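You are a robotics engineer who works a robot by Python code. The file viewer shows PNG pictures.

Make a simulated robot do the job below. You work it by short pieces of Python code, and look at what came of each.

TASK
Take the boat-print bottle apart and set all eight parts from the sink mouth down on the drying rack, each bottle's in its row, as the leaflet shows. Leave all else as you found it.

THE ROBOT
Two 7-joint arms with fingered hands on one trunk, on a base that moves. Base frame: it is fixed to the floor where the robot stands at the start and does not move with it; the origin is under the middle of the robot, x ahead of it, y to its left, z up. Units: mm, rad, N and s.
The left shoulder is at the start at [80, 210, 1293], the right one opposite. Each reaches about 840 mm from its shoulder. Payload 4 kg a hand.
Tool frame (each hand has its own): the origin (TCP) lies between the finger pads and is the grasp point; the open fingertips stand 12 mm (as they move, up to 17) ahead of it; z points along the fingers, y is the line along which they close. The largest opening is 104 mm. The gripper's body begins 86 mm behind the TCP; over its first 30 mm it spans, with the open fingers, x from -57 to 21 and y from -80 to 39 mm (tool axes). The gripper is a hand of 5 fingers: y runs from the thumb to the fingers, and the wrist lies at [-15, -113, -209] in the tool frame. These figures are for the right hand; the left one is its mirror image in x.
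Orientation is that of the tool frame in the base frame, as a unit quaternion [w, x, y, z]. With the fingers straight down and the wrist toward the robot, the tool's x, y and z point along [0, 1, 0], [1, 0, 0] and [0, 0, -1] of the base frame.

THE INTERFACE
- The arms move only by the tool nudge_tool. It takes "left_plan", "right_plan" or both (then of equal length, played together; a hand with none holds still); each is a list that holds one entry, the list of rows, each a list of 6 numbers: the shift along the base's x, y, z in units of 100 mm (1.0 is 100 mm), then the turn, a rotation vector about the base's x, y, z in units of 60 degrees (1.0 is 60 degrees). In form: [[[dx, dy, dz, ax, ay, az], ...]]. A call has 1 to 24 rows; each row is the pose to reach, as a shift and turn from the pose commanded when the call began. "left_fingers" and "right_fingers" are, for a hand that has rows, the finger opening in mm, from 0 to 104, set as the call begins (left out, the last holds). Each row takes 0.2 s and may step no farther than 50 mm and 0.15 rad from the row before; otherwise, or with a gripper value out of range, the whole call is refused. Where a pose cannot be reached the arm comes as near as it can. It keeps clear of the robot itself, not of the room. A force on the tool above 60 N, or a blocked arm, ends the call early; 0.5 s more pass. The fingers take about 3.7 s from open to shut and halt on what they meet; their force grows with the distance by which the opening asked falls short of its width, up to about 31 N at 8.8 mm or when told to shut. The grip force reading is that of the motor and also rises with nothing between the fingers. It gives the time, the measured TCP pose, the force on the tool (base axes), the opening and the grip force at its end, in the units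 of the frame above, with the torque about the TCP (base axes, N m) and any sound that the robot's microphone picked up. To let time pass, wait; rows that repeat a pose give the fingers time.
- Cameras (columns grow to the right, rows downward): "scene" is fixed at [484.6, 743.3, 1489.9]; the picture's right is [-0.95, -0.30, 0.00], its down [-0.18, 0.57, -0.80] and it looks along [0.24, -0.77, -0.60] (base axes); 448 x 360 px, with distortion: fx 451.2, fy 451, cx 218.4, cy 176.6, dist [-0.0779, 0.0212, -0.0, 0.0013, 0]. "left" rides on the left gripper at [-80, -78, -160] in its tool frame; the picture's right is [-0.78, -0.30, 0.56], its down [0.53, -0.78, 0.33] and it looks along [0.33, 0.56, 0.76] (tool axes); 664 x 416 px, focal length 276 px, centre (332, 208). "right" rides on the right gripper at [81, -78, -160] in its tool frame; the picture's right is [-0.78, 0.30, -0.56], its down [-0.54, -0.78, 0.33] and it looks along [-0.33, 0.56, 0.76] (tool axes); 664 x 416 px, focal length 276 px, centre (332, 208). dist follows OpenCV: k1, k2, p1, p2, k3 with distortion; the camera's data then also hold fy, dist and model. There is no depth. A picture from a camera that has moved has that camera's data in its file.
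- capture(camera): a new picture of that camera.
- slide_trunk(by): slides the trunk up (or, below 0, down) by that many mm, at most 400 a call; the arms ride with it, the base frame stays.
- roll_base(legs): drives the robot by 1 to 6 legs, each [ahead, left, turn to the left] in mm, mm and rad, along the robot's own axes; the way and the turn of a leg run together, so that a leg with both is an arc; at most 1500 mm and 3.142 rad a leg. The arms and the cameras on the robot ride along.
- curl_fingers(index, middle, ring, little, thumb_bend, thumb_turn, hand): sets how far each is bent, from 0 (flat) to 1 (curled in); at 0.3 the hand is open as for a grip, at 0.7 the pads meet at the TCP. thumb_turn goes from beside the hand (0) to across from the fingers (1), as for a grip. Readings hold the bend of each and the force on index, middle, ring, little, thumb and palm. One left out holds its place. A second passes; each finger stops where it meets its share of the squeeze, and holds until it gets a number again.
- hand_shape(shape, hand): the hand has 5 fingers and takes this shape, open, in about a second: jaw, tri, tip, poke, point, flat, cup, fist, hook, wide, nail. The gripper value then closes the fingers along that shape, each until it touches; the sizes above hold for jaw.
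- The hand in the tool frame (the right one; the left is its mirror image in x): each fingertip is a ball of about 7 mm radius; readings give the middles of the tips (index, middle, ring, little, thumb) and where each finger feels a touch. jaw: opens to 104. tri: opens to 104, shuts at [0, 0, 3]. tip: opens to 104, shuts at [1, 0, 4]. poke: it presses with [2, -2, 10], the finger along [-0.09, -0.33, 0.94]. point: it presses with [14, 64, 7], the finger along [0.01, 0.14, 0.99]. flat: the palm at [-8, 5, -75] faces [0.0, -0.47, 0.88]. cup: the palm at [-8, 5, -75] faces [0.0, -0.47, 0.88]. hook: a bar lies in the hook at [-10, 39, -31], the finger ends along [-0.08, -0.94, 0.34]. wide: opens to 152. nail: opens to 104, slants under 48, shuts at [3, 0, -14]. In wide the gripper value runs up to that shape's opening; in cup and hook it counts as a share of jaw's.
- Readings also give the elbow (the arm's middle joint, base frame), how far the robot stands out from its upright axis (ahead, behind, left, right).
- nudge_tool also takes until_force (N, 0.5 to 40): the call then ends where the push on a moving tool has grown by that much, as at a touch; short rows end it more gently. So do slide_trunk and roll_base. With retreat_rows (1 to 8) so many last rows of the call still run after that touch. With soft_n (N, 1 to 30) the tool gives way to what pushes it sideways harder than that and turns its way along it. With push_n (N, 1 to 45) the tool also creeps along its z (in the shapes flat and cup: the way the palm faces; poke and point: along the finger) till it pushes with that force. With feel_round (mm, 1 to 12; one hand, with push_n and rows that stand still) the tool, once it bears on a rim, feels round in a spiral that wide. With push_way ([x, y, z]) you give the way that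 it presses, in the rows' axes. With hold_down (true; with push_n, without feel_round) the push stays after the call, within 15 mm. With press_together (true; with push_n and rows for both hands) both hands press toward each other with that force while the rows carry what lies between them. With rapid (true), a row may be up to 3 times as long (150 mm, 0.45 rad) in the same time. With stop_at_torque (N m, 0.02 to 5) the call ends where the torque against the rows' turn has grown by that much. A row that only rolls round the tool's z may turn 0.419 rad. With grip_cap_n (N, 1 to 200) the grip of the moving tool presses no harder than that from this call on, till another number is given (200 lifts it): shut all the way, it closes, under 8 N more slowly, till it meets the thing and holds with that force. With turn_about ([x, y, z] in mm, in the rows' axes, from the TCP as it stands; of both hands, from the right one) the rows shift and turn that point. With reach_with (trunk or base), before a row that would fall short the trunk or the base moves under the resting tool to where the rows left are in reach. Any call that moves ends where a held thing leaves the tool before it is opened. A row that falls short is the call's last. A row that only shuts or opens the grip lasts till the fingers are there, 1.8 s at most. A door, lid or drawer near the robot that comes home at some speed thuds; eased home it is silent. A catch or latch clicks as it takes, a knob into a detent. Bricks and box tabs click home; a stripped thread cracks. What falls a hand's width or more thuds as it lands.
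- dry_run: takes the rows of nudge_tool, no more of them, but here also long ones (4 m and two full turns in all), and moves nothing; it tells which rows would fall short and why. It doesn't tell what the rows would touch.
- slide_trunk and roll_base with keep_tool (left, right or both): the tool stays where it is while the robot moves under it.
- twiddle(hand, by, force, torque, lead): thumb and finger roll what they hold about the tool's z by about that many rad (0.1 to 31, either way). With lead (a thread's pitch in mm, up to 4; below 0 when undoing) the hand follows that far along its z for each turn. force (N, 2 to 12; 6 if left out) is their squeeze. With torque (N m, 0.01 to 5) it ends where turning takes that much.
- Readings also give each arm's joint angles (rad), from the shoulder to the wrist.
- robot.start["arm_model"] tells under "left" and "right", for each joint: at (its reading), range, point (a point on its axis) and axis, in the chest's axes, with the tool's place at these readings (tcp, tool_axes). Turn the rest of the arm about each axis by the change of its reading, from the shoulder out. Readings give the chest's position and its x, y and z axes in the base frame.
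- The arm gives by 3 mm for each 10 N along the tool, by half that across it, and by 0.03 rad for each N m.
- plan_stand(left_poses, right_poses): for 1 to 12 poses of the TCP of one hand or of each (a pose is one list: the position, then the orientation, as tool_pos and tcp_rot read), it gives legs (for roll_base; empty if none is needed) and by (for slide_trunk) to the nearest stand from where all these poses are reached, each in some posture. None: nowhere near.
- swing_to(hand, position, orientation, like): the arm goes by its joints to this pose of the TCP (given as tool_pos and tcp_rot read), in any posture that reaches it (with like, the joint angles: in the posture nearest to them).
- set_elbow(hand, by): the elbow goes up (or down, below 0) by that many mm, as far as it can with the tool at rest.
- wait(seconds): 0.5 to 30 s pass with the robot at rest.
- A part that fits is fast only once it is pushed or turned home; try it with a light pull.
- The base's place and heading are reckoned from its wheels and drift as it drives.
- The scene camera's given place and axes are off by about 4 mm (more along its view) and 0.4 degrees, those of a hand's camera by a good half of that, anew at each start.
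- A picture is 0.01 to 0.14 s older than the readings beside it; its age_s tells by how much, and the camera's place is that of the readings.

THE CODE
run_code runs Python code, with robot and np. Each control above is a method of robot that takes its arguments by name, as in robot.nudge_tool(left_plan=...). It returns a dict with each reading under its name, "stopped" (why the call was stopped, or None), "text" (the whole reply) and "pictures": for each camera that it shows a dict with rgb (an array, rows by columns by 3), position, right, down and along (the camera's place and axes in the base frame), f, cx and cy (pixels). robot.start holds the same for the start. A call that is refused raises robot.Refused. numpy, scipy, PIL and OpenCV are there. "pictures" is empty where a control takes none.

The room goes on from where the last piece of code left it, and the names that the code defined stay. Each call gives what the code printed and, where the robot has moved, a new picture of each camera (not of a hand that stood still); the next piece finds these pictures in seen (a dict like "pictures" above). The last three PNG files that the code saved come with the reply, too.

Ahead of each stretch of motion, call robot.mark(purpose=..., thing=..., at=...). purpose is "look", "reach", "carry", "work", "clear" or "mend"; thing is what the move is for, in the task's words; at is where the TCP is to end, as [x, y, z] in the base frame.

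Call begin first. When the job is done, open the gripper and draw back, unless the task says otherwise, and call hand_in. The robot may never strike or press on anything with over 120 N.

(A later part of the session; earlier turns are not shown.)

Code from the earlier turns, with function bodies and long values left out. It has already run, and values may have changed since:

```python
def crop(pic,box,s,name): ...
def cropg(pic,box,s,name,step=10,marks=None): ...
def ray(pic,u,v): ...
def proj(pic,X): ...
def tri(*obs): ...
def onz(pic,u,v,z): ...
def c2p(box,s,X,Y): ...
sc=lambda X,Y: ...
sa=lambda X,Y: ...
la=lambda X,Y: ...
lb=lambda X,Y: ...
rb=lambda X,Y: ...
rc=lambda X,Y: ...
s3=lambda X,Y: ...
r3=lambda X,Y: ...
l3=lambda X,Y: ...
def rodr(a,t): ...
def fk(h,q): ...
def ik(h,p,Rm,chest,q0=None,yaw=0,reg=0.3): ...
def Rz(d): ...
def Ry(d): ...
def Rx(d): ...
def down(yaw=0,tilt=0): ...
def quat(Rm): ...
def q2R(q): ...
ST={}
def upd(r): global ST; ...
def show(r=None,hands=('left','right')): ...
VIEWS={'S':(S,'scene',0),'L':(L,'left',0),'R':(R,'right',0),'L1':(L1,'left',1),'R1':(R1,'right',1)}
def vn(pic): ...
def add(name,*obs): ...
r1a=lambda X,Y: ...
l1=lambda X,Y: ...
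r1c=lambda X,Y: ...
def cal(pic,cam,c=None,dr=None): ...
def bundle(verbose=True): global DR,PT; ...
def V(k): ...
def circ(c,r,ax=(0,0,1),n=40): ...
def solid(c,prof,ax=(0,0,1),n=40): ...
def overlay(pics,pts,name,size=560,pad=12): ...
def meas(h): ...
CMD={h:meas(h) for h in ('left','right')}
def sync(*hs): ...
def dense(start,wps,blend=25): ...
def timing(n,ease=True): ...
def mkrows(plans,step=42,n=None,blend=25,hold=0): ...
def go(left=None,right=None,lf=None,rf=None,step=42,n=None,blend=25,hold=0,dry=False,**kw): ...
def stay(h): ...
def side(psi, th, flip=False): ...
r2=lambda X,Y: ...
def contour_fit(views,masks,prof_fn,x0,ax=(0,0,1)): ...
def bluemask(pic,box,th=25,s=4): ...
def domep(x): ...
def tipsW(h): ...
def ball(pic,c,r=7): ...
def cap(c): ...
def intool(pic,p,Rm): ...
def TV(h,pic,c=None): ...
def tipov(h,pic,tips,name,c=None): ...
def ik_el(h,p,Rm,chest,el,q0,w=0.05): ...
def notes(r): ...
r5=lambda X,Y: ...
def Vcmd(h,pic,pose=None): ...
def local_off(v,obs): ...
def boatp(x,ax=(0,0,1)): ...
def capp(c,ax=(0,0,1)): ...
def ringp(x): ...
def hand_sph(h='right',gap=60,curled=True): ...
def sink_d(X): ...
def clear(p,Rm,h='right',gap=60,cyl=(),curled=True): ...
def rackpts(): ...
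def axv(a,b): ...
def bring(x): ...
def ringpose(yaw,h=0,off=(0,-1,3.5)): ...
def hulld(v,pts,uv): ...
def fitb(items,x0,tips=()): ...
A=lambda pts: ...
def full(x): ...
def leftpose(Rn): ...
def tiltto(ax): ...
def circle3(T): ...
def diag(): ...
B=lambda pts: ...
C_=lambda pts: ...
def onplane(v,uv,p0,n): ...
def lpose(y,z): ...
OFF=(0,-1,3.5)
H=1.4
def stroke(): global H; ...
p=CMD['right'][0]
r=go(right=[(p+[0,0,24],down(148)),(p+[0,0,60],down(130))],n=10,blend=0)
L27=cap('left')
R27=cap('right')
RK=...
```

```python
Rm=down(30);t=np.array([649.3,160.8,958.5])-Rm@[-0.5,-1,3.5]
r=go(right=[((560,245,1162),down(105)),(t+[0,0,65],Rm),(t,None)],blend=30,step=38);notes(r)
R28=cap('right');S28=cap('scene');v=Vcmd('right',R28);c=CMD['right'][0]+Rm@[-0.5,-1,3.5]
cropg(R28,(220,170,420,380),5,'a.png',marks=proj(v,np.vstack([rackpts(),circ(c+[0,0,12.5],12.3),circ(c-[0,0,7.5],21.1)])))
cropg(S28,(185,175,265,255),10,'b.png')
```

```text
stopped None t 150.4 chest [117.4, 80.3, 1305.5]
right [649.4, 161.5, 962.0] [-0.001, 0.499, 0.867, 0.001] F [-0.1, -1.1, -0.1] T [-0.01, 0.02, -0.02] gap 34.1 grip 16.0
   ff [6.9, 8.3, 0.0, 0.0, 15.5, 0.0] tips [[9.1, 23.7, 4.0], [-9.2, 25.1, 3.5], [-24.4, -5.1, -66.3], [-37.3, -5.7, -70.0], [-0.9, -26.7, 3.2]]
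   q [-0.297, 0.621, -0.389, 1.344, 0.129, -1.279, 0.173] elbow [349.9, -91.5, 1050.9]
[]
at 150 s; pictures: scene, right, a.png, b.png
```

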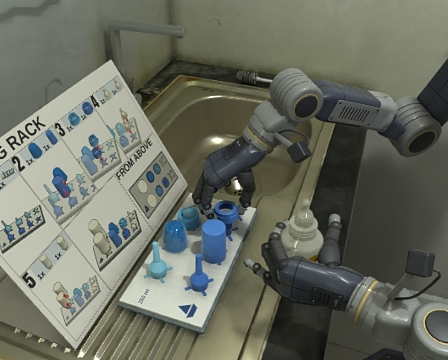

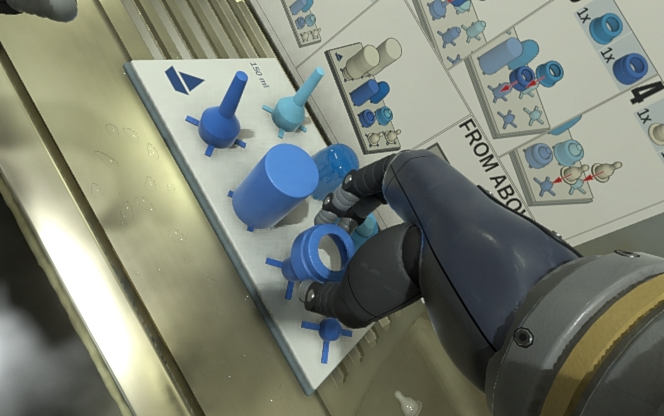

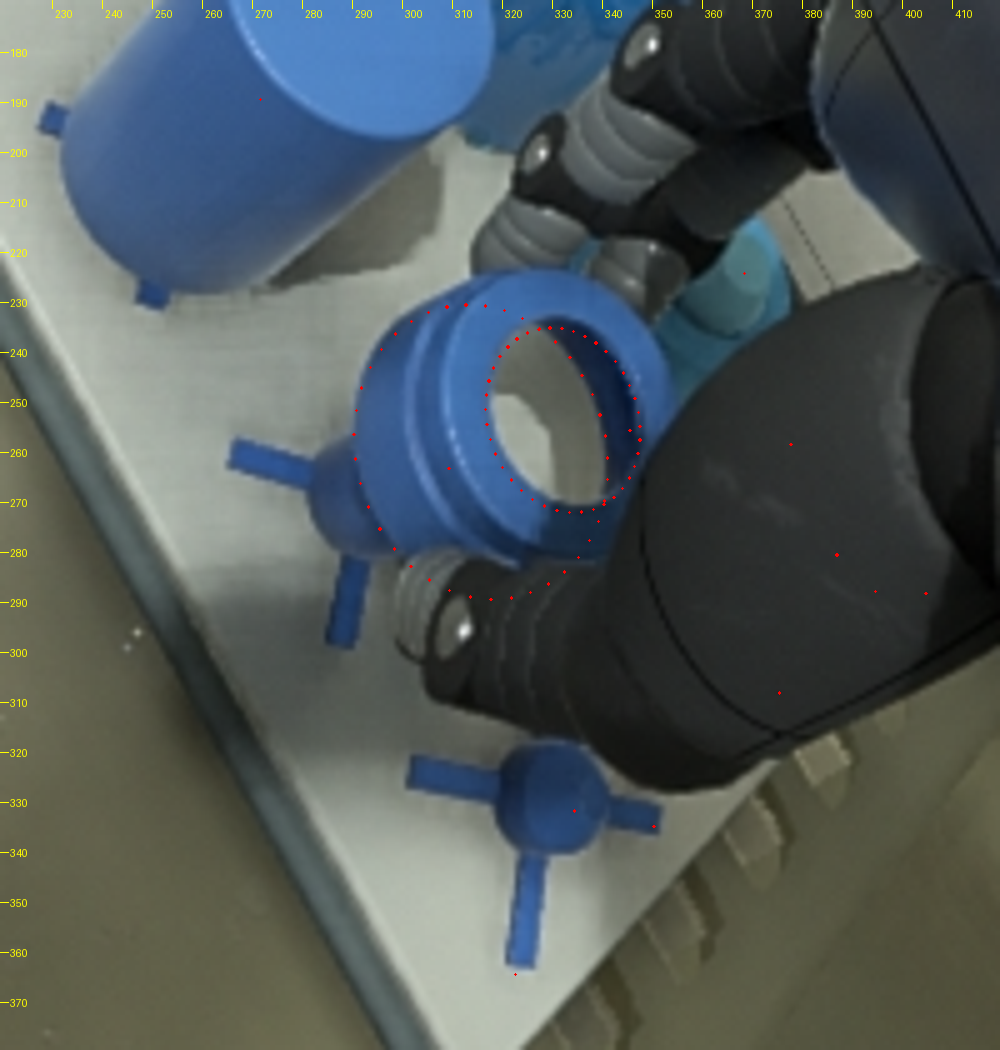

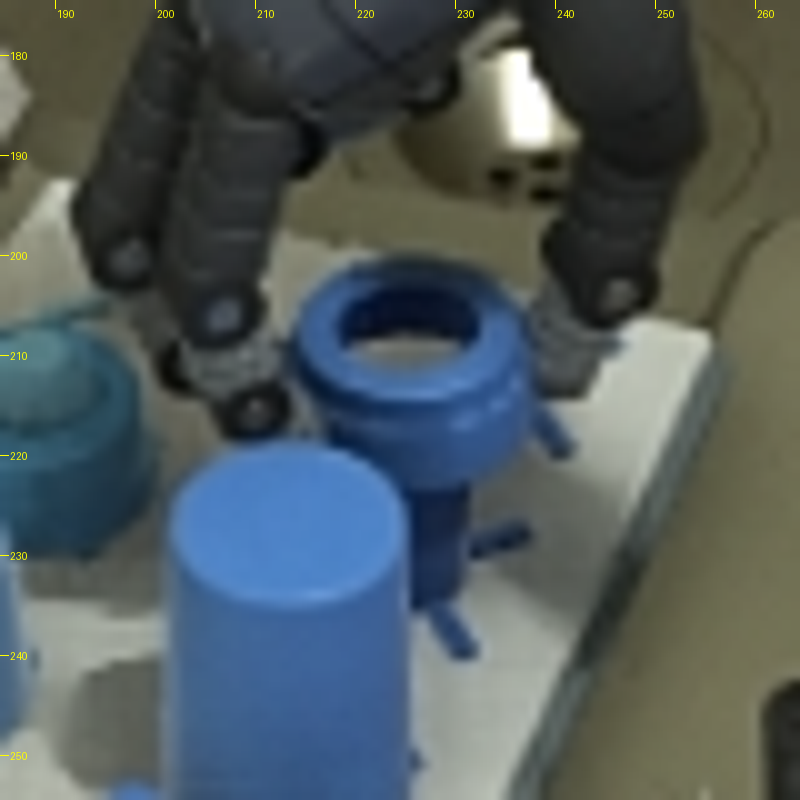

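```python
a=onz(v,332.5,251.7,c[2]+13);b=onz(v,293.4,266.9,908.5);print(a,b,b-a)
d=np.clip(np.r_[(b-a)[:2],0],-2,2)*0.8
t=CMD['right'][0]+d
r=go(right=[(t-[0,0,10],None),(np.r_[t[:2],917.5],None)],n=6,until_force=3.5);notes(r)
cropg(cap('scene'),(185,185,265,265),10,'b.png');cropg(cap('right'),(255,200,385,320),6,'a.png')
```

```text
[649.5 161.7 971.5] [652.  160.7 908.5] [  2.5  -1.  -63. ]
stopped stopped in row 6 (right hand): the force on the tool changed by as much as was asked; the commanded pose now lies on the row's line, as far along as the tool got t 152.9 chest [116.9, 80.1, 1305.5]
right [650.3, 161.4, 922.7] [-0.001, 0.499, 0.867, 0.002] F [-0.5, 0.2, 2.2] T [-0.01, -0.02, -0.01] gap 34.4 grip 15.9
   ff [7.0, 8.5, 0.0, 0.0, 16.0, 0.1] tips [[9.1, 23.7, 4.0], [-9.5, 23.6, 3.3], [-24.4, -5.1, -66.3], [-37.3, -5.7, -70.0], [-0.9, -26.7, 3.2]]
   q [-0.297, 0.574, -0.393, 1.271, 0.113, -1.162, 0.168] elbow [337.2, -94.1, 1041.0]
["stopped in row 6 (right hand): the force on the tool changed by as much as was asked; the commanded pose now lies on the row's line, as far along as the tool got"]
at 153 s; pictures: scene, right, b.png, a.png
```

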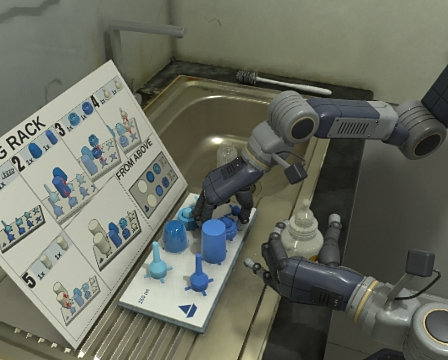

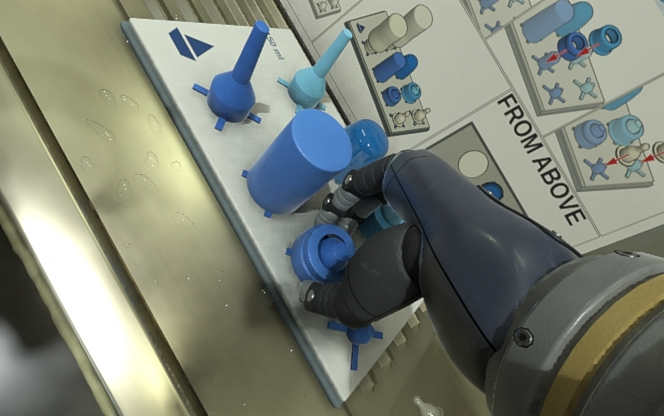

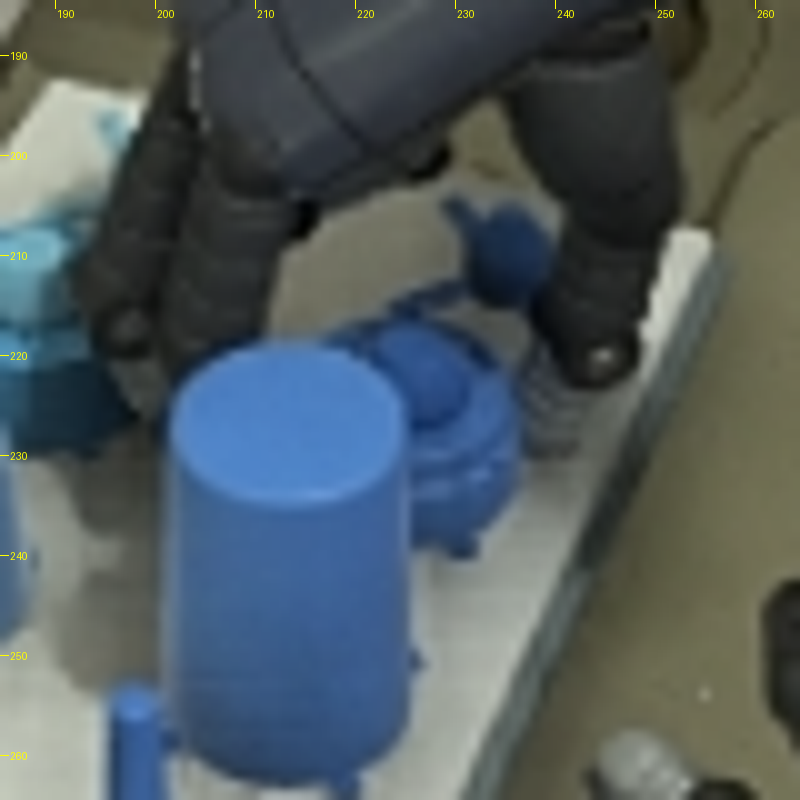

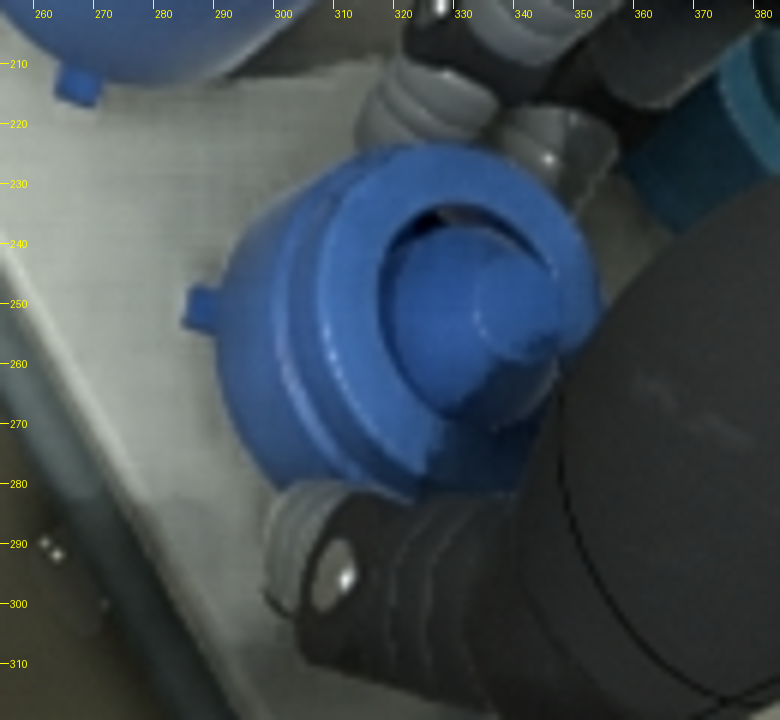

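```python
CMD['right']=(np.r_[t[:2],922.3],down(30))
robot.mark(purpose='clear',thing='boat bottle ring on the rack',at=[650,160,1000])
go(right=stay('right'),rf=50,n=1)
RC=np.array([506.3,303.2,1109.5])
robot.mark(purpose='reach',thing='teat on the boat-print bottle',at=ringpose(40,0,OFF)[0].round().tolist())
p=CMD['right'][0]
r=go(right=[(p+[0,-2,95],None),((590,215,1165),down(38)),ringpose(40,56,OFF),ringpose(40,20,OFF)],blend=20);notes(r)
L29=cap('left');R29=cap('right');vr=Vcmd('right',R29);vl=Vcmd('left',L29,(np.array([534.6,266.1,1054.0]),meas('left')[1]))
TEATP=[(0,17),(2.5,17),(3,11.7),(13,11),(24,4.7),(33,5.3)]
overlay([vr,vl],solid(RC-[0,0,10.5],TEATP),'a.png',size=850,pad=25)
```

```text
stopped None t 154.9 chest [117.4, 80.3, 1305.5]
right [650.7, 160.6, 922.5] [-0.002, 0.499, 0.867, 0.001] F [-0.8, -0.4, -0.8] T [0.01, 0.02, 0.0] gap 50.9 grip 0.0
   ff [0.1, 0.0, 0.0, 0.0, 0.0, 0.1] tips [[9.0, 32.5, 4.1], [-9.6, 32.0, 4.3], [-25.3, -7.4, -56.0], [-35.7, -8.0, -61.7], [0.4, -33.7, 3.4]]
   q [-0.297, 0.574, -0.393, 1.269, 0.115, -1.162, 0.168] elbow [337.2, -94.1, 1041.0]
stopped None t 158.0 chest [116.4, 81.0, 1305.8]
right [505.4, 305.1, 1132.6] [-0.003, 0.424, 0.906, 0.002] F [0.7, -0.2, 0.0] T [-0.03, 0.0, 0.02] gap 50.9 grip 0.2
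   ff [0.1, 0.0, 0.1, 0.1, 0.1, 0.1] tips [[9.0, 32.5, 4.1], [-9.6, 32.0, 4.3], [-25.3, -7.4, -56.0], [-35.7, -8.0, -61.7], [-0.1, -32.8, 3.2]]
   q [-0.693, 0.979, -0.442, 1.461, 0.148, -1.756, 0.45] elbow [382.8, 15.1, 1123.2]
[]
a.png (256, 215, 354, 313) 8.673469387755102
a.png (317, 134, 451, 268) 6.343283582089552
at 158 s; pictures: scene, right, a.png
```

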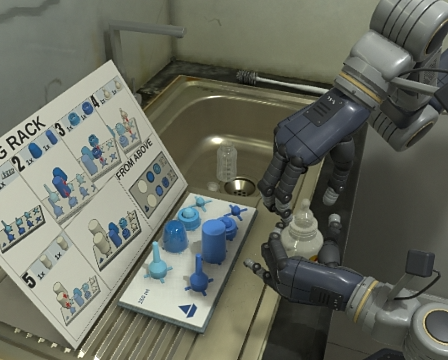

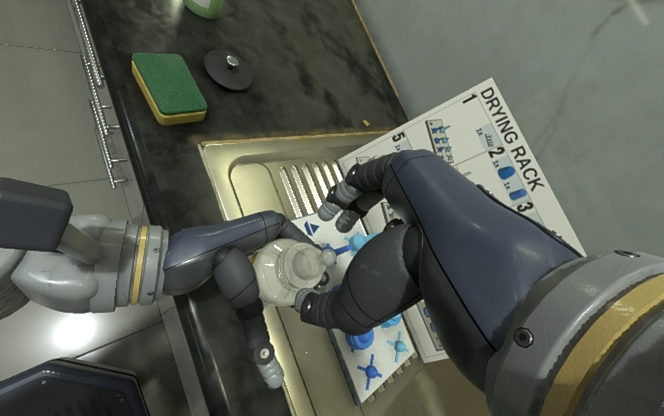

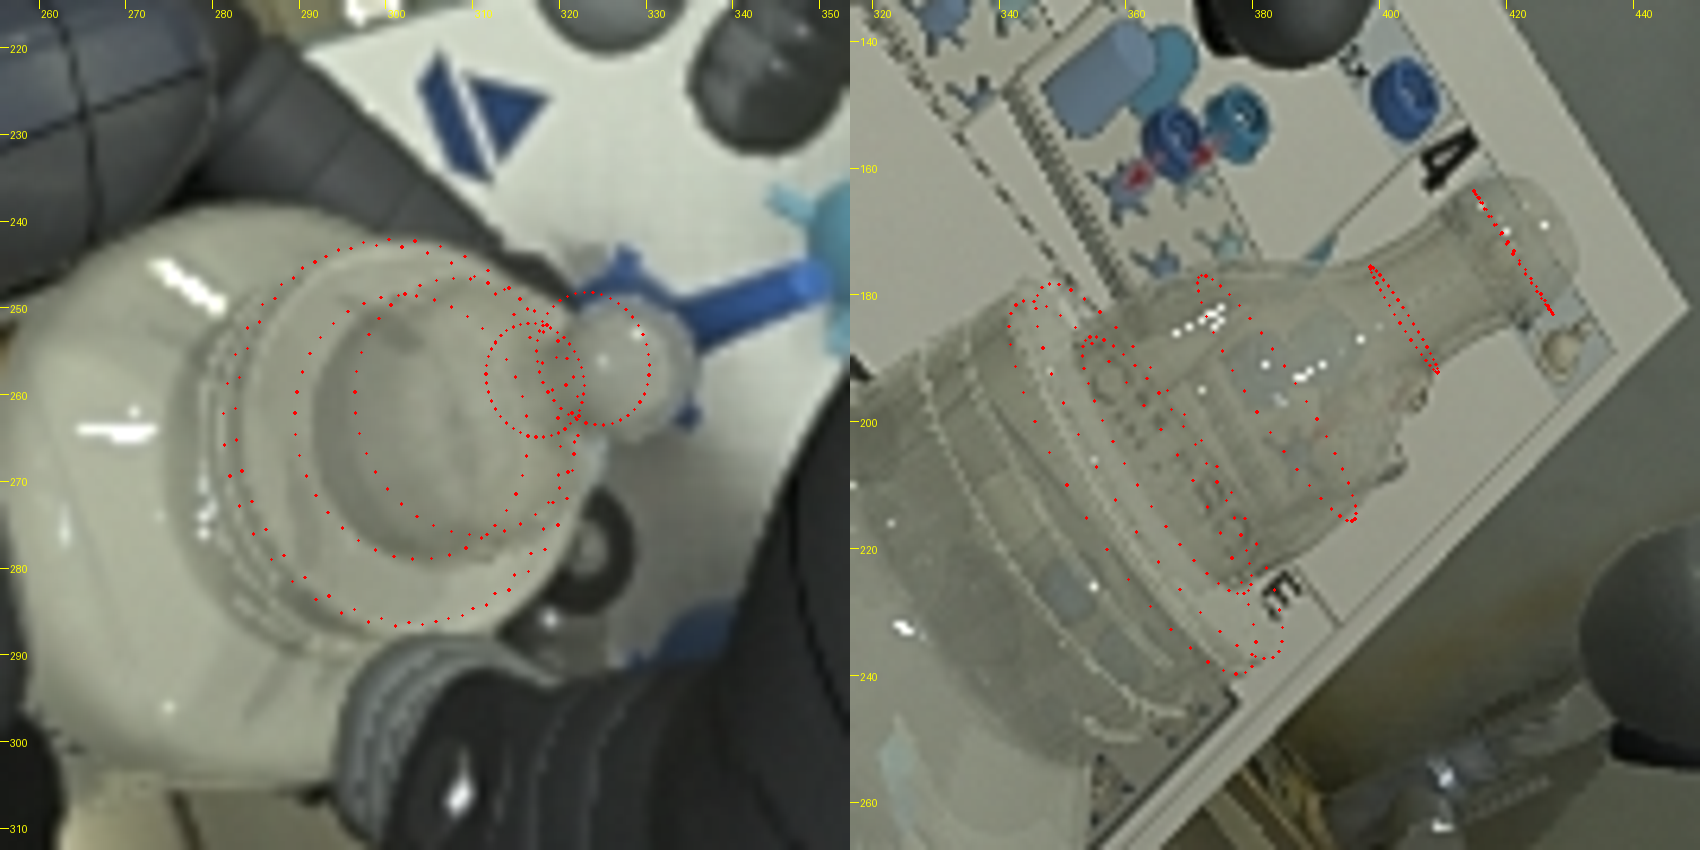

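```python
c0=proj(vr,RC-[0,0,7.5])[0];c=onz(vr,c0[0]+2.5,c0[1]+0.8,RC[2]-7.5);print(c)
RC=np.r_[c[:2],1109.3];OFF=(0,-1.2,3.5)
go(right=[ringpose(40,0,OFF)],n=4,rf=36)
r=go(right=stay('right'),rf=0,n=1,grip_cap_n=7);diag()
if r['right_grip_force']>4 and r['right_finger_gap']>10:
    robot.mark(purpose='carry',thing='boat bottle teat to its peg on the drying rack',at=[647,102,923])
    r=go(right=[ringpose(40,14,OFF)],n=3,until_force=6);notes(r);diag()
L30=cap('left');R30=cap('right');cropg(L30,(290,80,520,290),4,'a.png');cropg(R30,(260,200,380,320),7,'b.png')
```

```text
[ 508.1  301.8 1102. ]
stopped None t 159.2 chest [116.3, 81.0, 1305.8]
right [506.7, 304.0, 1111.9] [-0.003, 0.424, 0.906, 0.002] F [-0.7, 0.3, 0.2] T [0.01, 0.01, -0.02] gap 33.2 grip 0.0
   ff [0.1, 0.0, 0.0, 0.0, 0.0, 0.1] tips [[7.7, 22.0, 2.8], [-9.3, 21.9, 3.2], [-24.8, -6.4, -56.8], [-36.0, -7.9, -63.4], [1.3, -19.5, 2.5]]
   q [-0.681, 0.929, -0.452, 1.468, 0.134, -1.714, 0.449] elbow [375.4, 6.6, 1110.5]
stopped None t 161.6 chest [116.4, 80.9, 1305.8]
right [506.7, 302.9, 1111.4] [-0.003, 0.423, 0.906, 0.003] F [1.7, 1.3, 2.1] T [0.04, -0.03, -0.01] gap 15.4 grip 6.8
   ff [4.4, 2.1, 0.0, 0.0, 4.0, 0.0] tips [[8.9, 14.0, 4.5], [-8.5, 11.7, 4.1], [-24.6, -5.7, -62.6], [-36.3, -6.7, -69.4], [0.3, -19.3, 3.3]]
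   q [-0.679, 0.927, -0.45, 1.473, 0.136, -1.712, 0.447] elbow [378.4, 5.1, 1110.3]
touch [[4.9, 14.5, 11.2], [-5.9, 8.7, 3.5], [-0.1, -12.6, 2.5]] F tool [ 0.1  0.8 -0.3] Tz -0.01 0.1
centre [5.53  0.373] ang [-3, -54, -23]
stopped None t 162.6 chest [116.4, 81.0, 1305.8]
right [506.4, 303.2, 1126.3] [-0.002, 0.424, 0.906, 0.001] F [1.0, 0.5, -0.8] T [0.0, -0.02, -0.01] gap 13.8 grip 6.2
   ff [3.8, 2.7, 0.0, 0.0, 6.5, 0.1] tips [[9.3, 12.6, 4.7], [-8.5, 11.7, 4.1], [-25.0, -4.4, -66.3], [-37.1, -4.6, -70.9], [0.3, -19.3, 3.3]]
   q [-0.684, 0.96, -0.442, 1.47, 0.145, -1.747, 0.445] elbow [382.6, 13.1, 1117.8]
['heard: pop']
touch [[6.6, 7.4, 5.8], [-5.8, 7.2, 3.9], [0.0, -13.1, 4.1]] F tool [-0.5  0.4  0.3] Tz -0.01 0.03
centre [ 0.549 -1.964] ang [33, -35, -3]
at 163 s; pictures: scene, right, a.png, b.png
```

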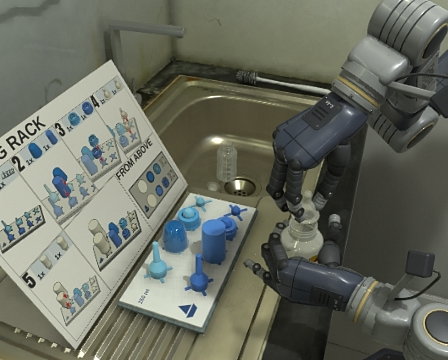

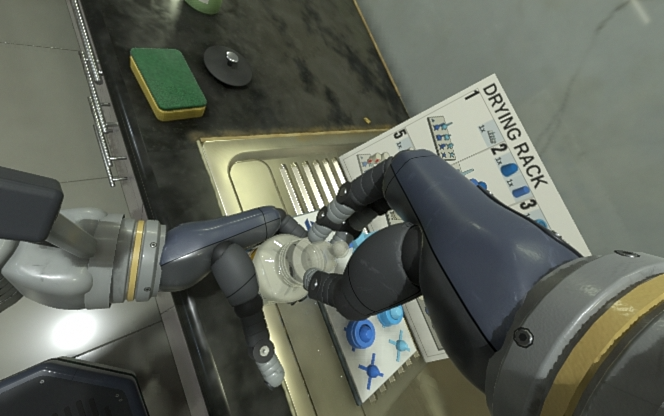

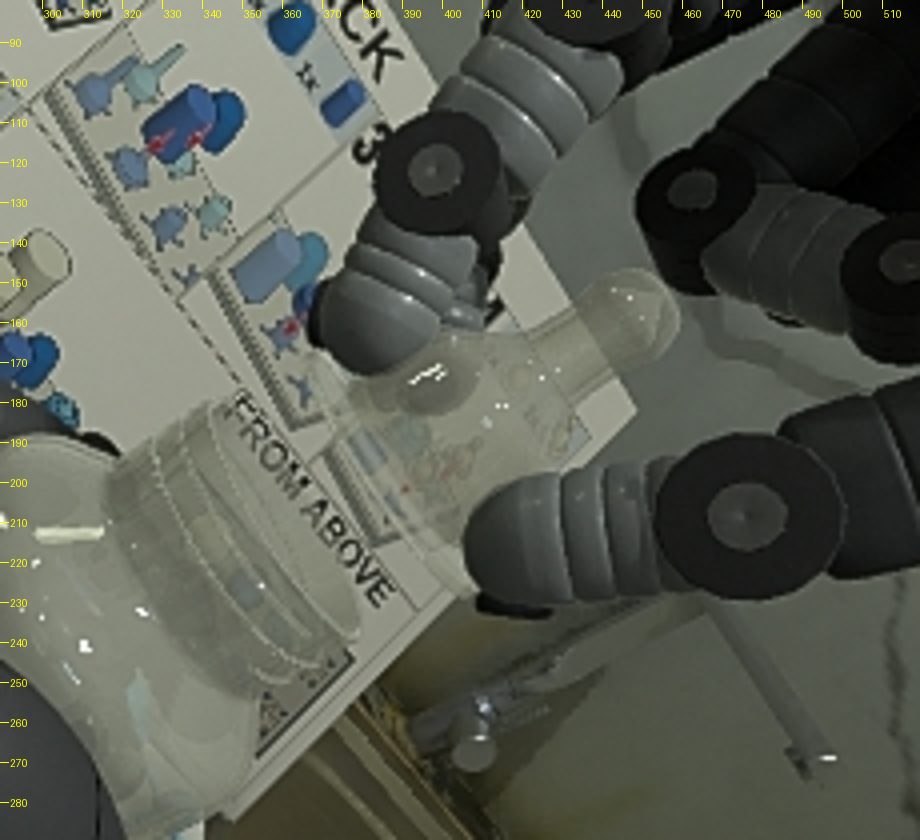

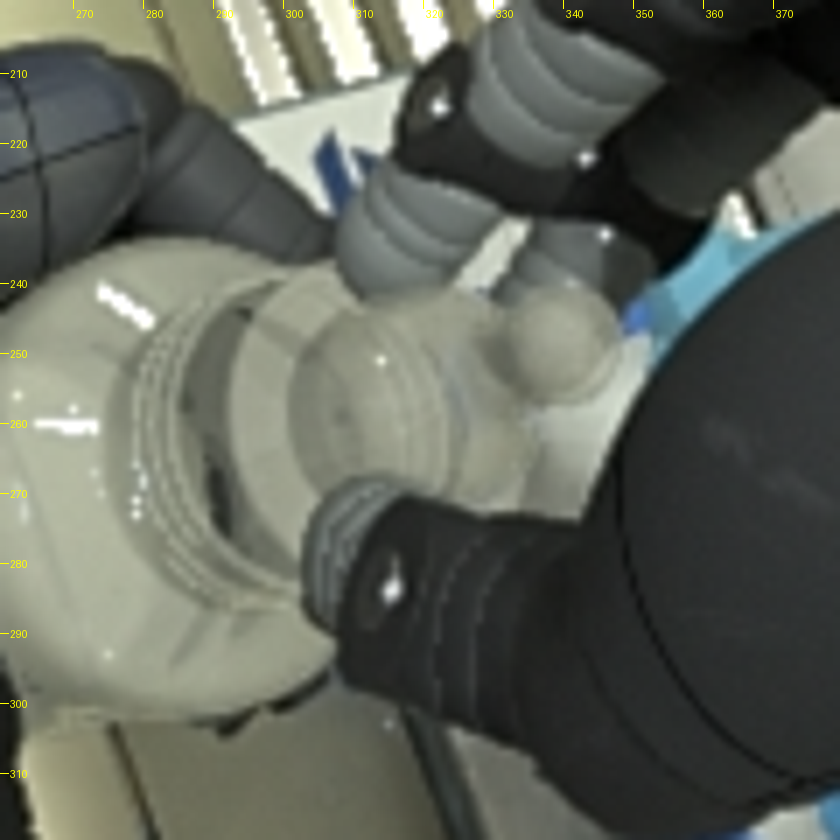

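```python
p,Rm=CMD['right'];vr=Vcmd('right',R30,(p+[-1,1,-0.6],Rm));vl['rgb']=L30['rgb']
tp=tri((vr,339.5,248.5),(vl,446.3,159.3));tpt=Rm.T@(tp[0]-(p+[-1,1,-0.6]));print(tp,tpt)
axT=tpt-np.array([0.4,-2,4]);axT/=np.linalg.norm(axT);print(axT)
Rm=down(25);Rm=tiltto(Rm@axT).T@Rm
baseT=tpt-axT*33.5;print(baseT)
t=np.array([648.3,102,932])-Rm@baseT
print(clear(t-[0,0,22],Rm,gap=40,cyl=RK+[('Dring',(650,160),21,931)]))
r=go(right=[((545,250,1128),None),(t+[0,0,70],Rm),(t,None)],blend=30,step=38);notes(r)
R31=cap('right');S31=cap('scene');v=Vcmd('right',R31);c=CMD['right'][0]+Rm@baseT
cropg(R31,(250,190,390,330),7,'a.png',marks=proj(v,np.vstack([rackpts(),solid(c,[(0,17),(33.5,5.3)])])))
cropg(S31,(195,165,275,245),10,'b.png')
```

```text
(array([ 506.8,  303.2, 1144.4]), [0.8, 0.8]) [  0.499  -1.173 -18.2  ]
[ 0.004  0.037 -0.999]
[ 0.35  -2.42  15.276]
sink 11 [  0. -27.   3.] | Dcap 67 | Lcap 65 | Lring 23 | Lteat 25 | Dteat 4 | Dring 13
stopped None t 166.0 chest [116.3, 80.7, 1305.4]
right [648.5, 101.8, 947.2] [0.007, 0.537, 0.844, 0.016] F [0.2, -0.5, 0.2] T [0.0, 0.0, -0.01] gap 14.4 grip 7.5
   ff [5.0, 2.4, 0.0, 0.1, 6.4, 0.1] tips [[9.1, 10.9, 2.8], [-8.5, 11.7, 4.1], [-25.0, -4.4, -66.3], [-37.1, -4.6, -70.9], [0.3, -19.3, 3.3]]
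   q [-0.183, 0.48, -0.365, 1.478, 0.091, -1.248, 0.134] elbow [317.5, -114.5, 1030.2]
[]
at 166 s; pictures: scene, right, a.png, b.png
```

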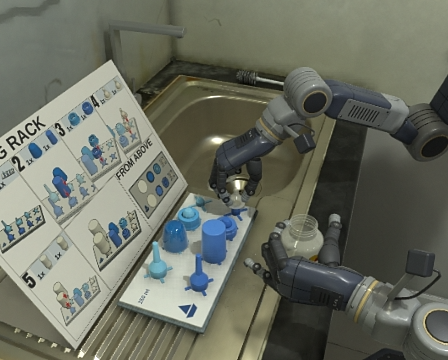

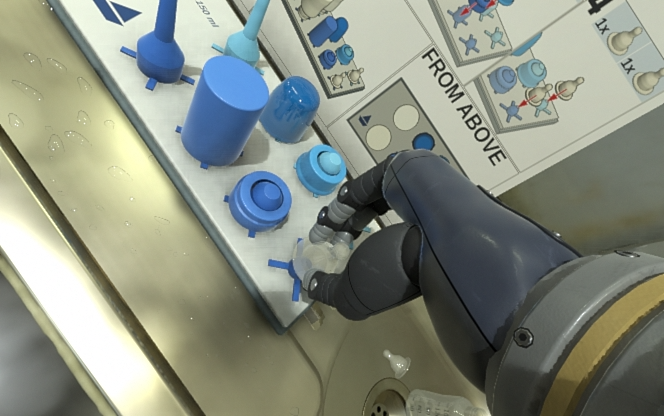

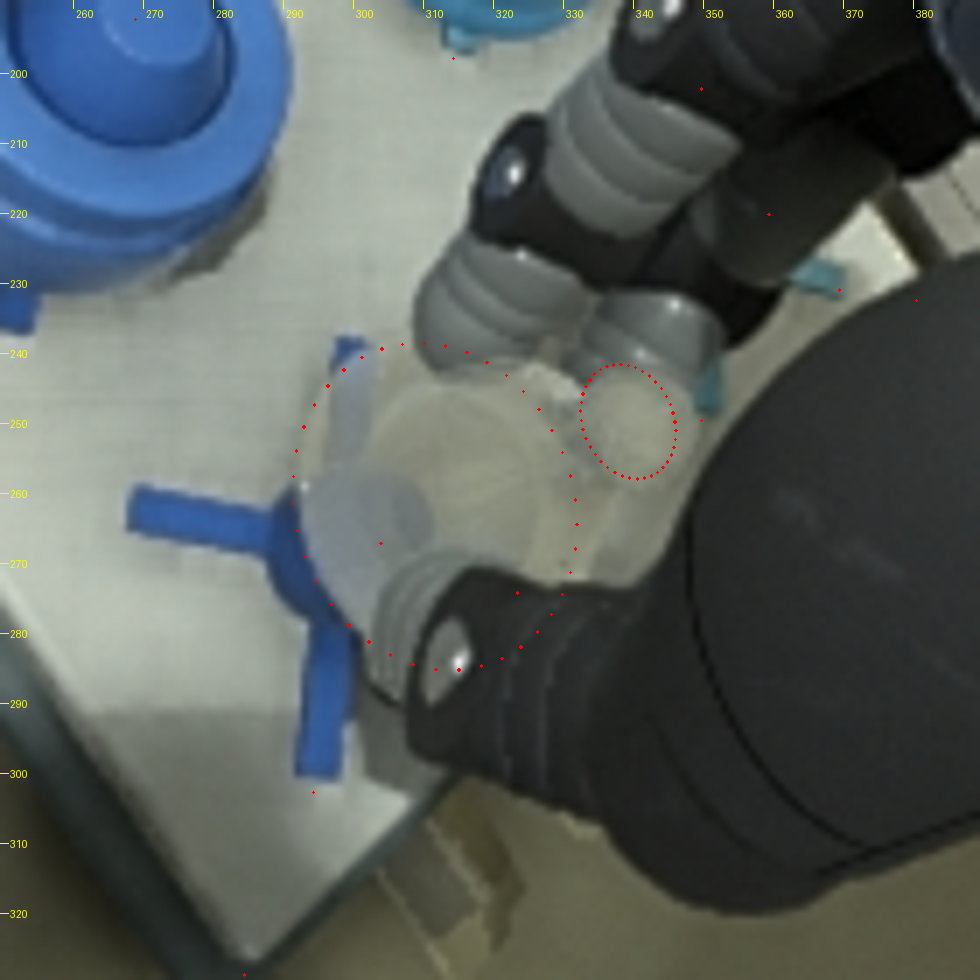

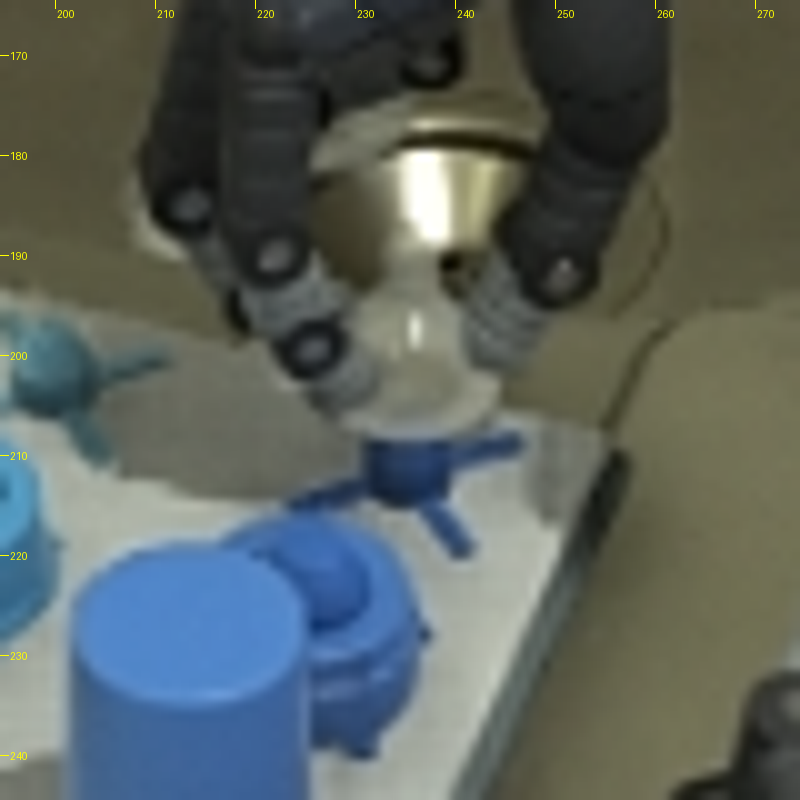

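```python
b=onz(v,*c2p((250,190),7,336,540),909);c0=proj(v,c)[0];a=onz(v,c0[0]+0.7,c0[1]-0.3,c[2]);print(a,b,b-a)
t=CMD['right'][0]+np.clip(np.r_[(b-a)[:2],0],-2,2)*0.8
r=go(right=[(t-[0,0,5],None),(np.r_[t[:2],921],None)],n=5,until_force=2.5);notes(r);diag()
cropg(cap('scene'),(195,170,275,250),10,'b.png');cropg(cap('right'),(255,200,385,320),6,'a.png')
```

```text
[648.9 101.8 932. ] [648.7 102.6 909. ] [ -0.2   0.8 -23. ]
stopped stopped in row 5 (right hand): the force on the tool changed by as much as was asked; the commanded pose now lies on the row's line, as far along as the tool got t 167.8 chest [116.4, 80.7, 1305.4]
right [648.4, 103.7, 926.0] [0.007, 0.537, 0.844, 0.016] F [1.4, -0.6, 0.4] T [-0.01, 0.02, -0.01] gap 14.5 grip 6.6
   ff [4.8, 2.4, 0.0, 0.0, 6.6, 0.0] tips [[9.1, 10.9, 2.8], [-8.5, 11.7, 4.1], [-25.0, -4.4, -66.3], [-37.1, -4.6, -70.9], [0.3, -19.3, 3.3]]
   q [-0.187, 0.452, -0.367, 1.436, 0.08, -1.18, 0.136] elbow [307.0, -117.4, 1030.3]
["stopped in row 5 (right hand): the force on the tool changed by as much as was asked; the commanded pose now lies on the row's line, as far along as the tool got"]
touch [[5.9, 7.8, 5.0], [-5.9, 7.0, 4.2], [0.4, -14.6, 4.3]] F tool [-0.4  0.9 -0.4] Tz -0.01 -0.03
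centre [ 0.691 -2.796] ang [26, -34, -1]
at 168 s; pictures: scene, right, b.png, a.png
```

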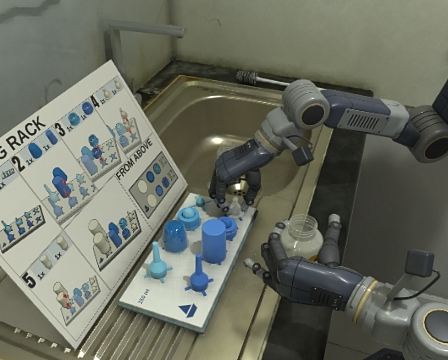

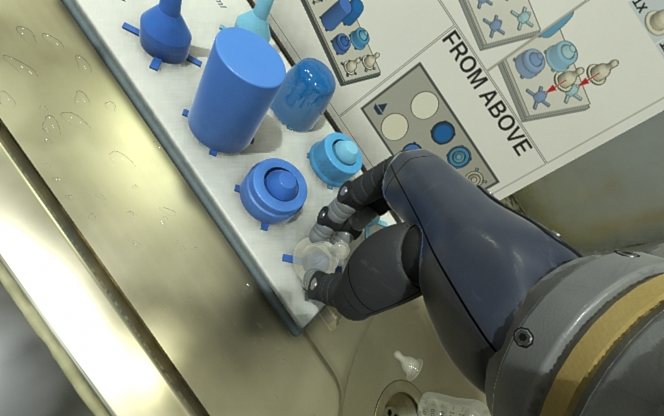

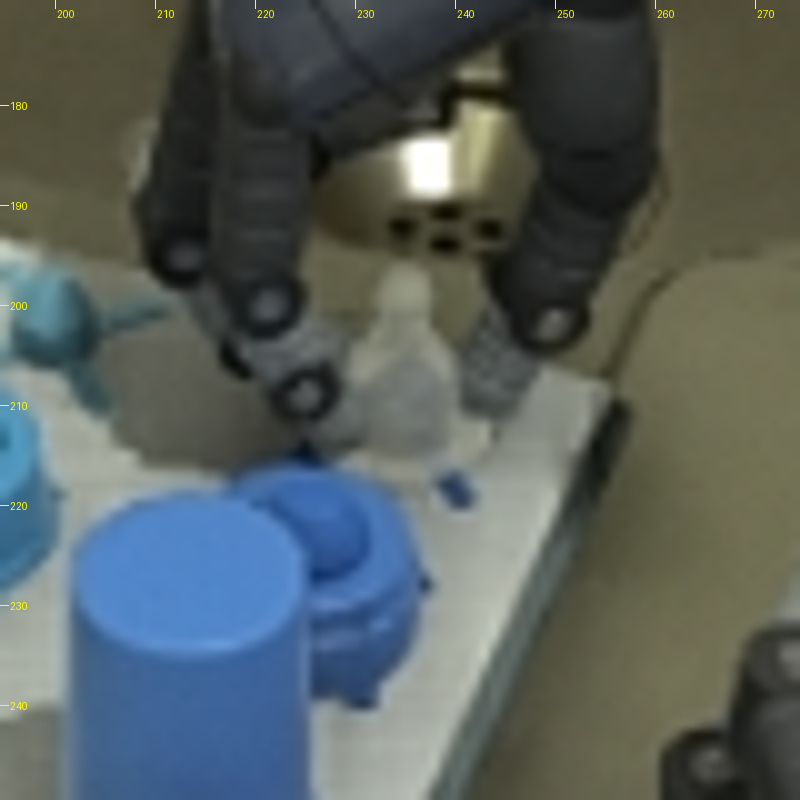

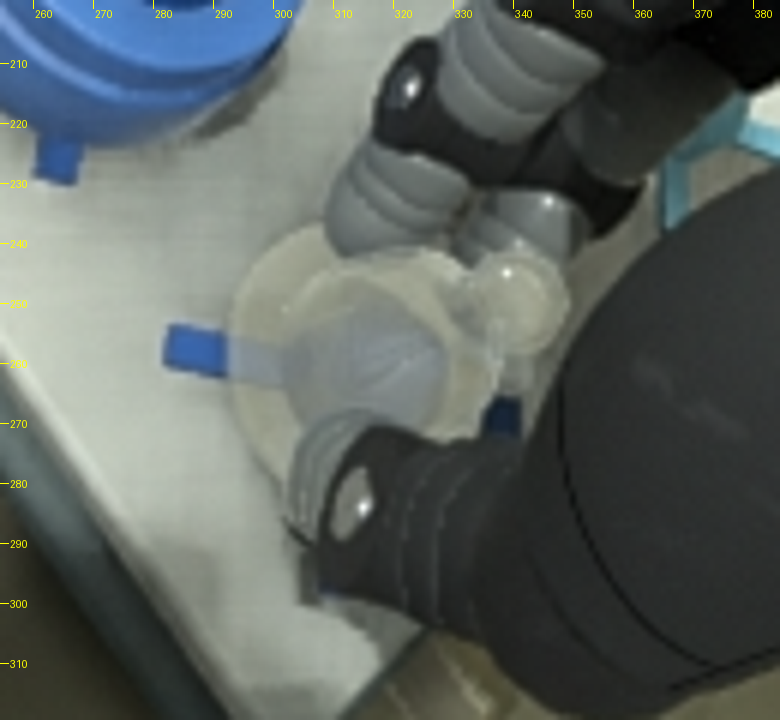

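```python
R32=seen['right'];VIEWS['R32']=(R32,'right',1);VIEWS['R31']=(R31,'right',1)
CMD['right']=(np.r_[t[:2],925.5],CMD['right'][1])
def tax(x): return np.array([np.cos(x[3])*np.cos(x[4]),np.sin(x[3])*np.cos(x[4]),np.sin(x[4])])
tb=PT['teatbase'];d=PT['teattip']-tb;xt=np.r_[tb,np.arctan2(d[1],d[0]),np.arcsin(d[2]/np.linalg.norm(d))];print(xt,np.degrees(xt[3:]),np.linalg.norm(d))
TP2=[(0,17),(13,11),(33,5.3)]
overlay([V('R3'),V('R7'),V('R32')],solid(xt[:3],TP2,tax(xt)),'a.png')
overlay([V('R2'),V('L1'),V('R1')],solid(xt[:3],TP2,tax(xt)),'b.png')
# curled fingers, from the left camera
p,Rm=np.array([506.4,303.2,1126.3]),down(40)
for nm,px in (('ring PIP',(697,190)),('ring DIP',(900,262))):
    print(nm,Rm.T@(onplane(vl,c2p((290,80),4,*px),p+Rm[:,0]*-19,Rm[:,0])-p))
```

```text
[ 773.938 -153.96   754.581    1.628   -0.326] [ 93.298 -18.678] 33.0890936157996
a.png (-15, 149, 93, 257) 5.185185185185185
a.png (269, 178, 319, 228) 11.2
a.png (381, 340, 433, 392) 10.76923076923077
b.png (30, 207, 108, 285) 7.17948717948718
b.png (593, 14, 653, 74) 9.333333333333334
b.png (206, 214, 252, 260) 12.173913043478262
ring PIP [-19.     16.966 -34.7  ]
ring DIP [-19.     -4.709 -46.633]
at 168 s; pictures: a.png, b.png
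```

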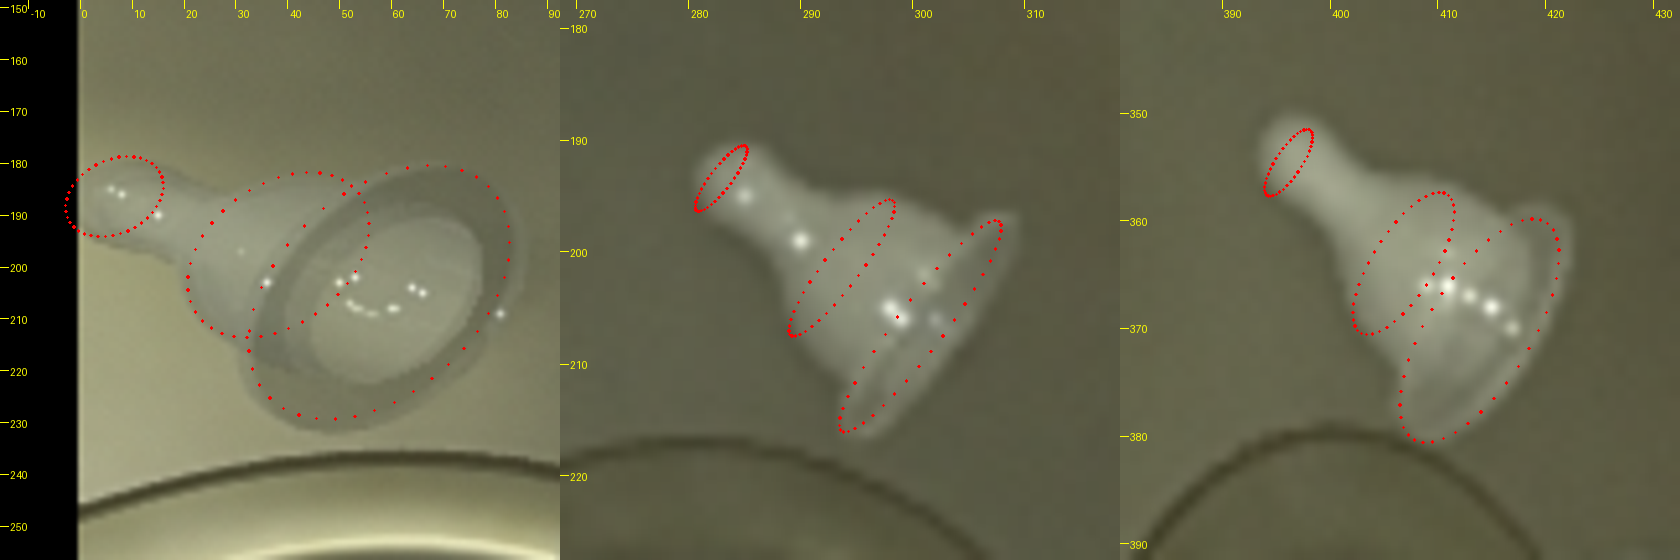

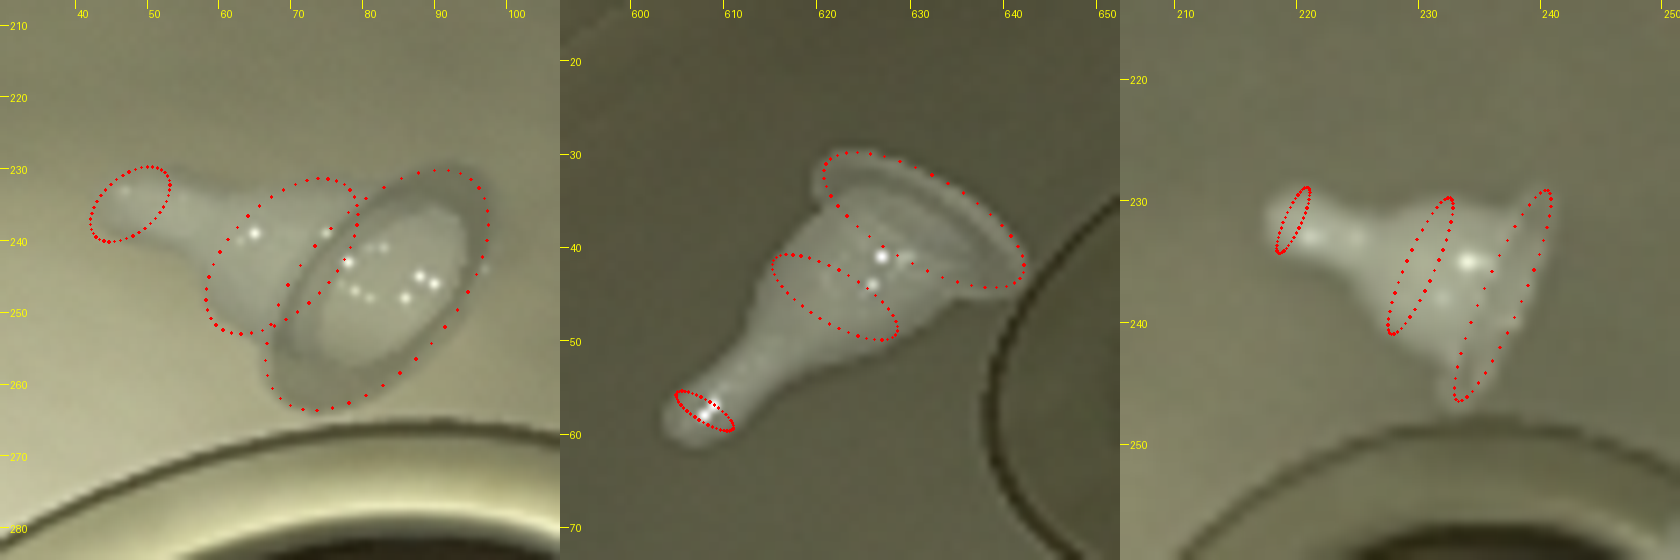

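```python
xt=np.array([774,-154.3,754.5,np.radians(93.3),np.radians(-18.7)]);aT=tax(xt);GP=xt[:3]+aT*10
def pickR(g,rho): return rodr(aT,np.radians(rho))@down(3.3)@Ry(-g)
ch=np.array(ST['chest position'])
for g in (25,30,35,40,45,50):
    for rho in (0,8,15):
        Rm=pickR(g,rho);p=GP-Rm@[0.5,-1,3.5];q,e,pts=ik('right',p,Rm,ch-[0,0,0],ST['right_joint angles'])
        print(g,rho,'beta',round(np.degrees(np.arcsin(-(Rm.T@aT)[2]))),'cam',(Rm@[81,-78,-160]+p).round(),'wr',pts[5].round(),clear(p,Rm,gap=44,cyl=[('clear',(759,-224),27,845)]),q.round(2),round(e,1))
```

```text
25 0 beta 6 cam [688.  -7. 865.] wr [657. -76. 951.] sink 9 [  81.  -78. -160.] | clear 31 [-0.01  0.78 -0.57  0.31 -0.4  -0.59  0.61] 0.0
25 8 beta 6 cam [710.  -3. 874.] wr [682. -71. 965.] sink 6 [  81.  -78. -160.] | clear 34 [-0.1   0.94 -0.58  0.05 -0.21 -0.6   0.51] 4.2
25 15 beta 6 cam [730.  -0. 879.] wr [691. -73. 978.] sink 3 [  81.  -78. -160.] | clear 37 [-0.1   0.96 -0.47  0.05 -0.2  -0.68  0.4 ] 18.7
30 0 beta 11 cam [688.   2. 853.] wr [656. -59. 943.] sink -2 [  81.  -78. -160.] | clear 36 [-0.06  0.82 -0.68  0.22 -0.45 -0.62  0.74] 0.0
30 8 beta 11 cam [709.   6. 861.] wr [676. -57. 959.] sink -5 [  81.  -78. -160.] | clear 39 [-0.13  0.93 -0.62  0.05 -0.3  -0.63  0.59] 8.2
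30 15 beta 11 cam [728.   9. 867.] wr [686. -59. 973.] sink -8 [  81.  -78. -160.] | clear 42 [-0.13  0.95 -0.5   0.05 -0.29 -0.7   0.45] 22.1
35 0 beta 16 cam [687.  10. 839.] wr [655. -42. 935.] sink -11 [  81.  -78. -160.] | clear 41 [-0.16  0.88 -0.81  0.05 -0.43 -0.62  0.88] 0.1
35 8 beta 16 cam [707.  14. 848.] wr [670. -44. 953.] sink -14 [  81.  -78. -160.] | clear 43 [-0.16  0.92 -0.64  0.05 -0.38 -0.67  0.65] 12.9
35 15 beta 16 cam [724.  17. 854.] wr [680. -46. 967.] sink -17 [  81.  -78. -160.] | clear 44 [-0.15  0.94 -0.51  0.05 -0.37 -0.73  0.5 ] 26.1
40 0 beta 21 cam [687.  17. 825.] wr [647. -31. 928.] sink -20 [  81.  -78. -160.] | clear 42 [-0.19  0.87 -0.82  0.05 -0.51 -0.67  0.92] 6.5
40 8 beta 21 cam [705.  21. 834.] wr [662. -33. 947.] sink -22 [  81.  -78. -160.] | clear 43 [-0.18  0.9  -0.65  0.05 -0.47 -0.71  0.69] 18.2
40 15 beta 21 cam [721.  24. 840.] wr [673. -35. 960.] sink -25 [  81.  -78. -160.] | clear 44 [-0.18  0.93 -0.52  0.05 -0.45 -0.75  0.54] 30.5
45 0 beta 26 cam [687.  23. 810.] wr [640. -22. 922.] sink -27 [  81.  -78. -160.] | clear 42 [-0.21  0.85 -0.8   0.05 -0.6  -0.72  0.95] 13.5
45 8 beta 26 cam [703.  27. 819.] wr [655. -23. 940.] sink -29 [  81.  -78. -160.] | clear 43 [-0.21  0.89 -0.65  0.05 -0.56 -0.74  0.73] 24.0
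45 15 beta 26 cam [718.  30. 825.] wr [666. -25. 954.] sink -32 [  81.  -78. -160.] | clear 44 [-0.2   0.92 -0.52  0.05 -0.54 -0.78  0.57] 35.3
50 0 beta 31 cam [686.  27. 795.] wr [632. -15. 915.] sink -33 [ -15. -113. -209.] | clear 42 [-0.23  0.84 -0.78  0.05 -0.69 -0.76  0.96] 21.0
50 8 beta 31 cam [701.  31. 804.] wr [647. -14. 933.] sink -35 [  81.  -78. -160.] | clear 43 [-0.23  0.87 -0.63  0.05 -0.65 -0.78  0.75] 30.3
50 15 beta 31 cam [714.  34. 810.] wr [658. -16. 946.] sink -37 [  81.  -78. -160.] | clear 44 [-0.22  0.9  -0.51  0.05 -0.63 -0.81  0.59] 40.5
at 168 s; pictures: none, as the robot has not moved
```

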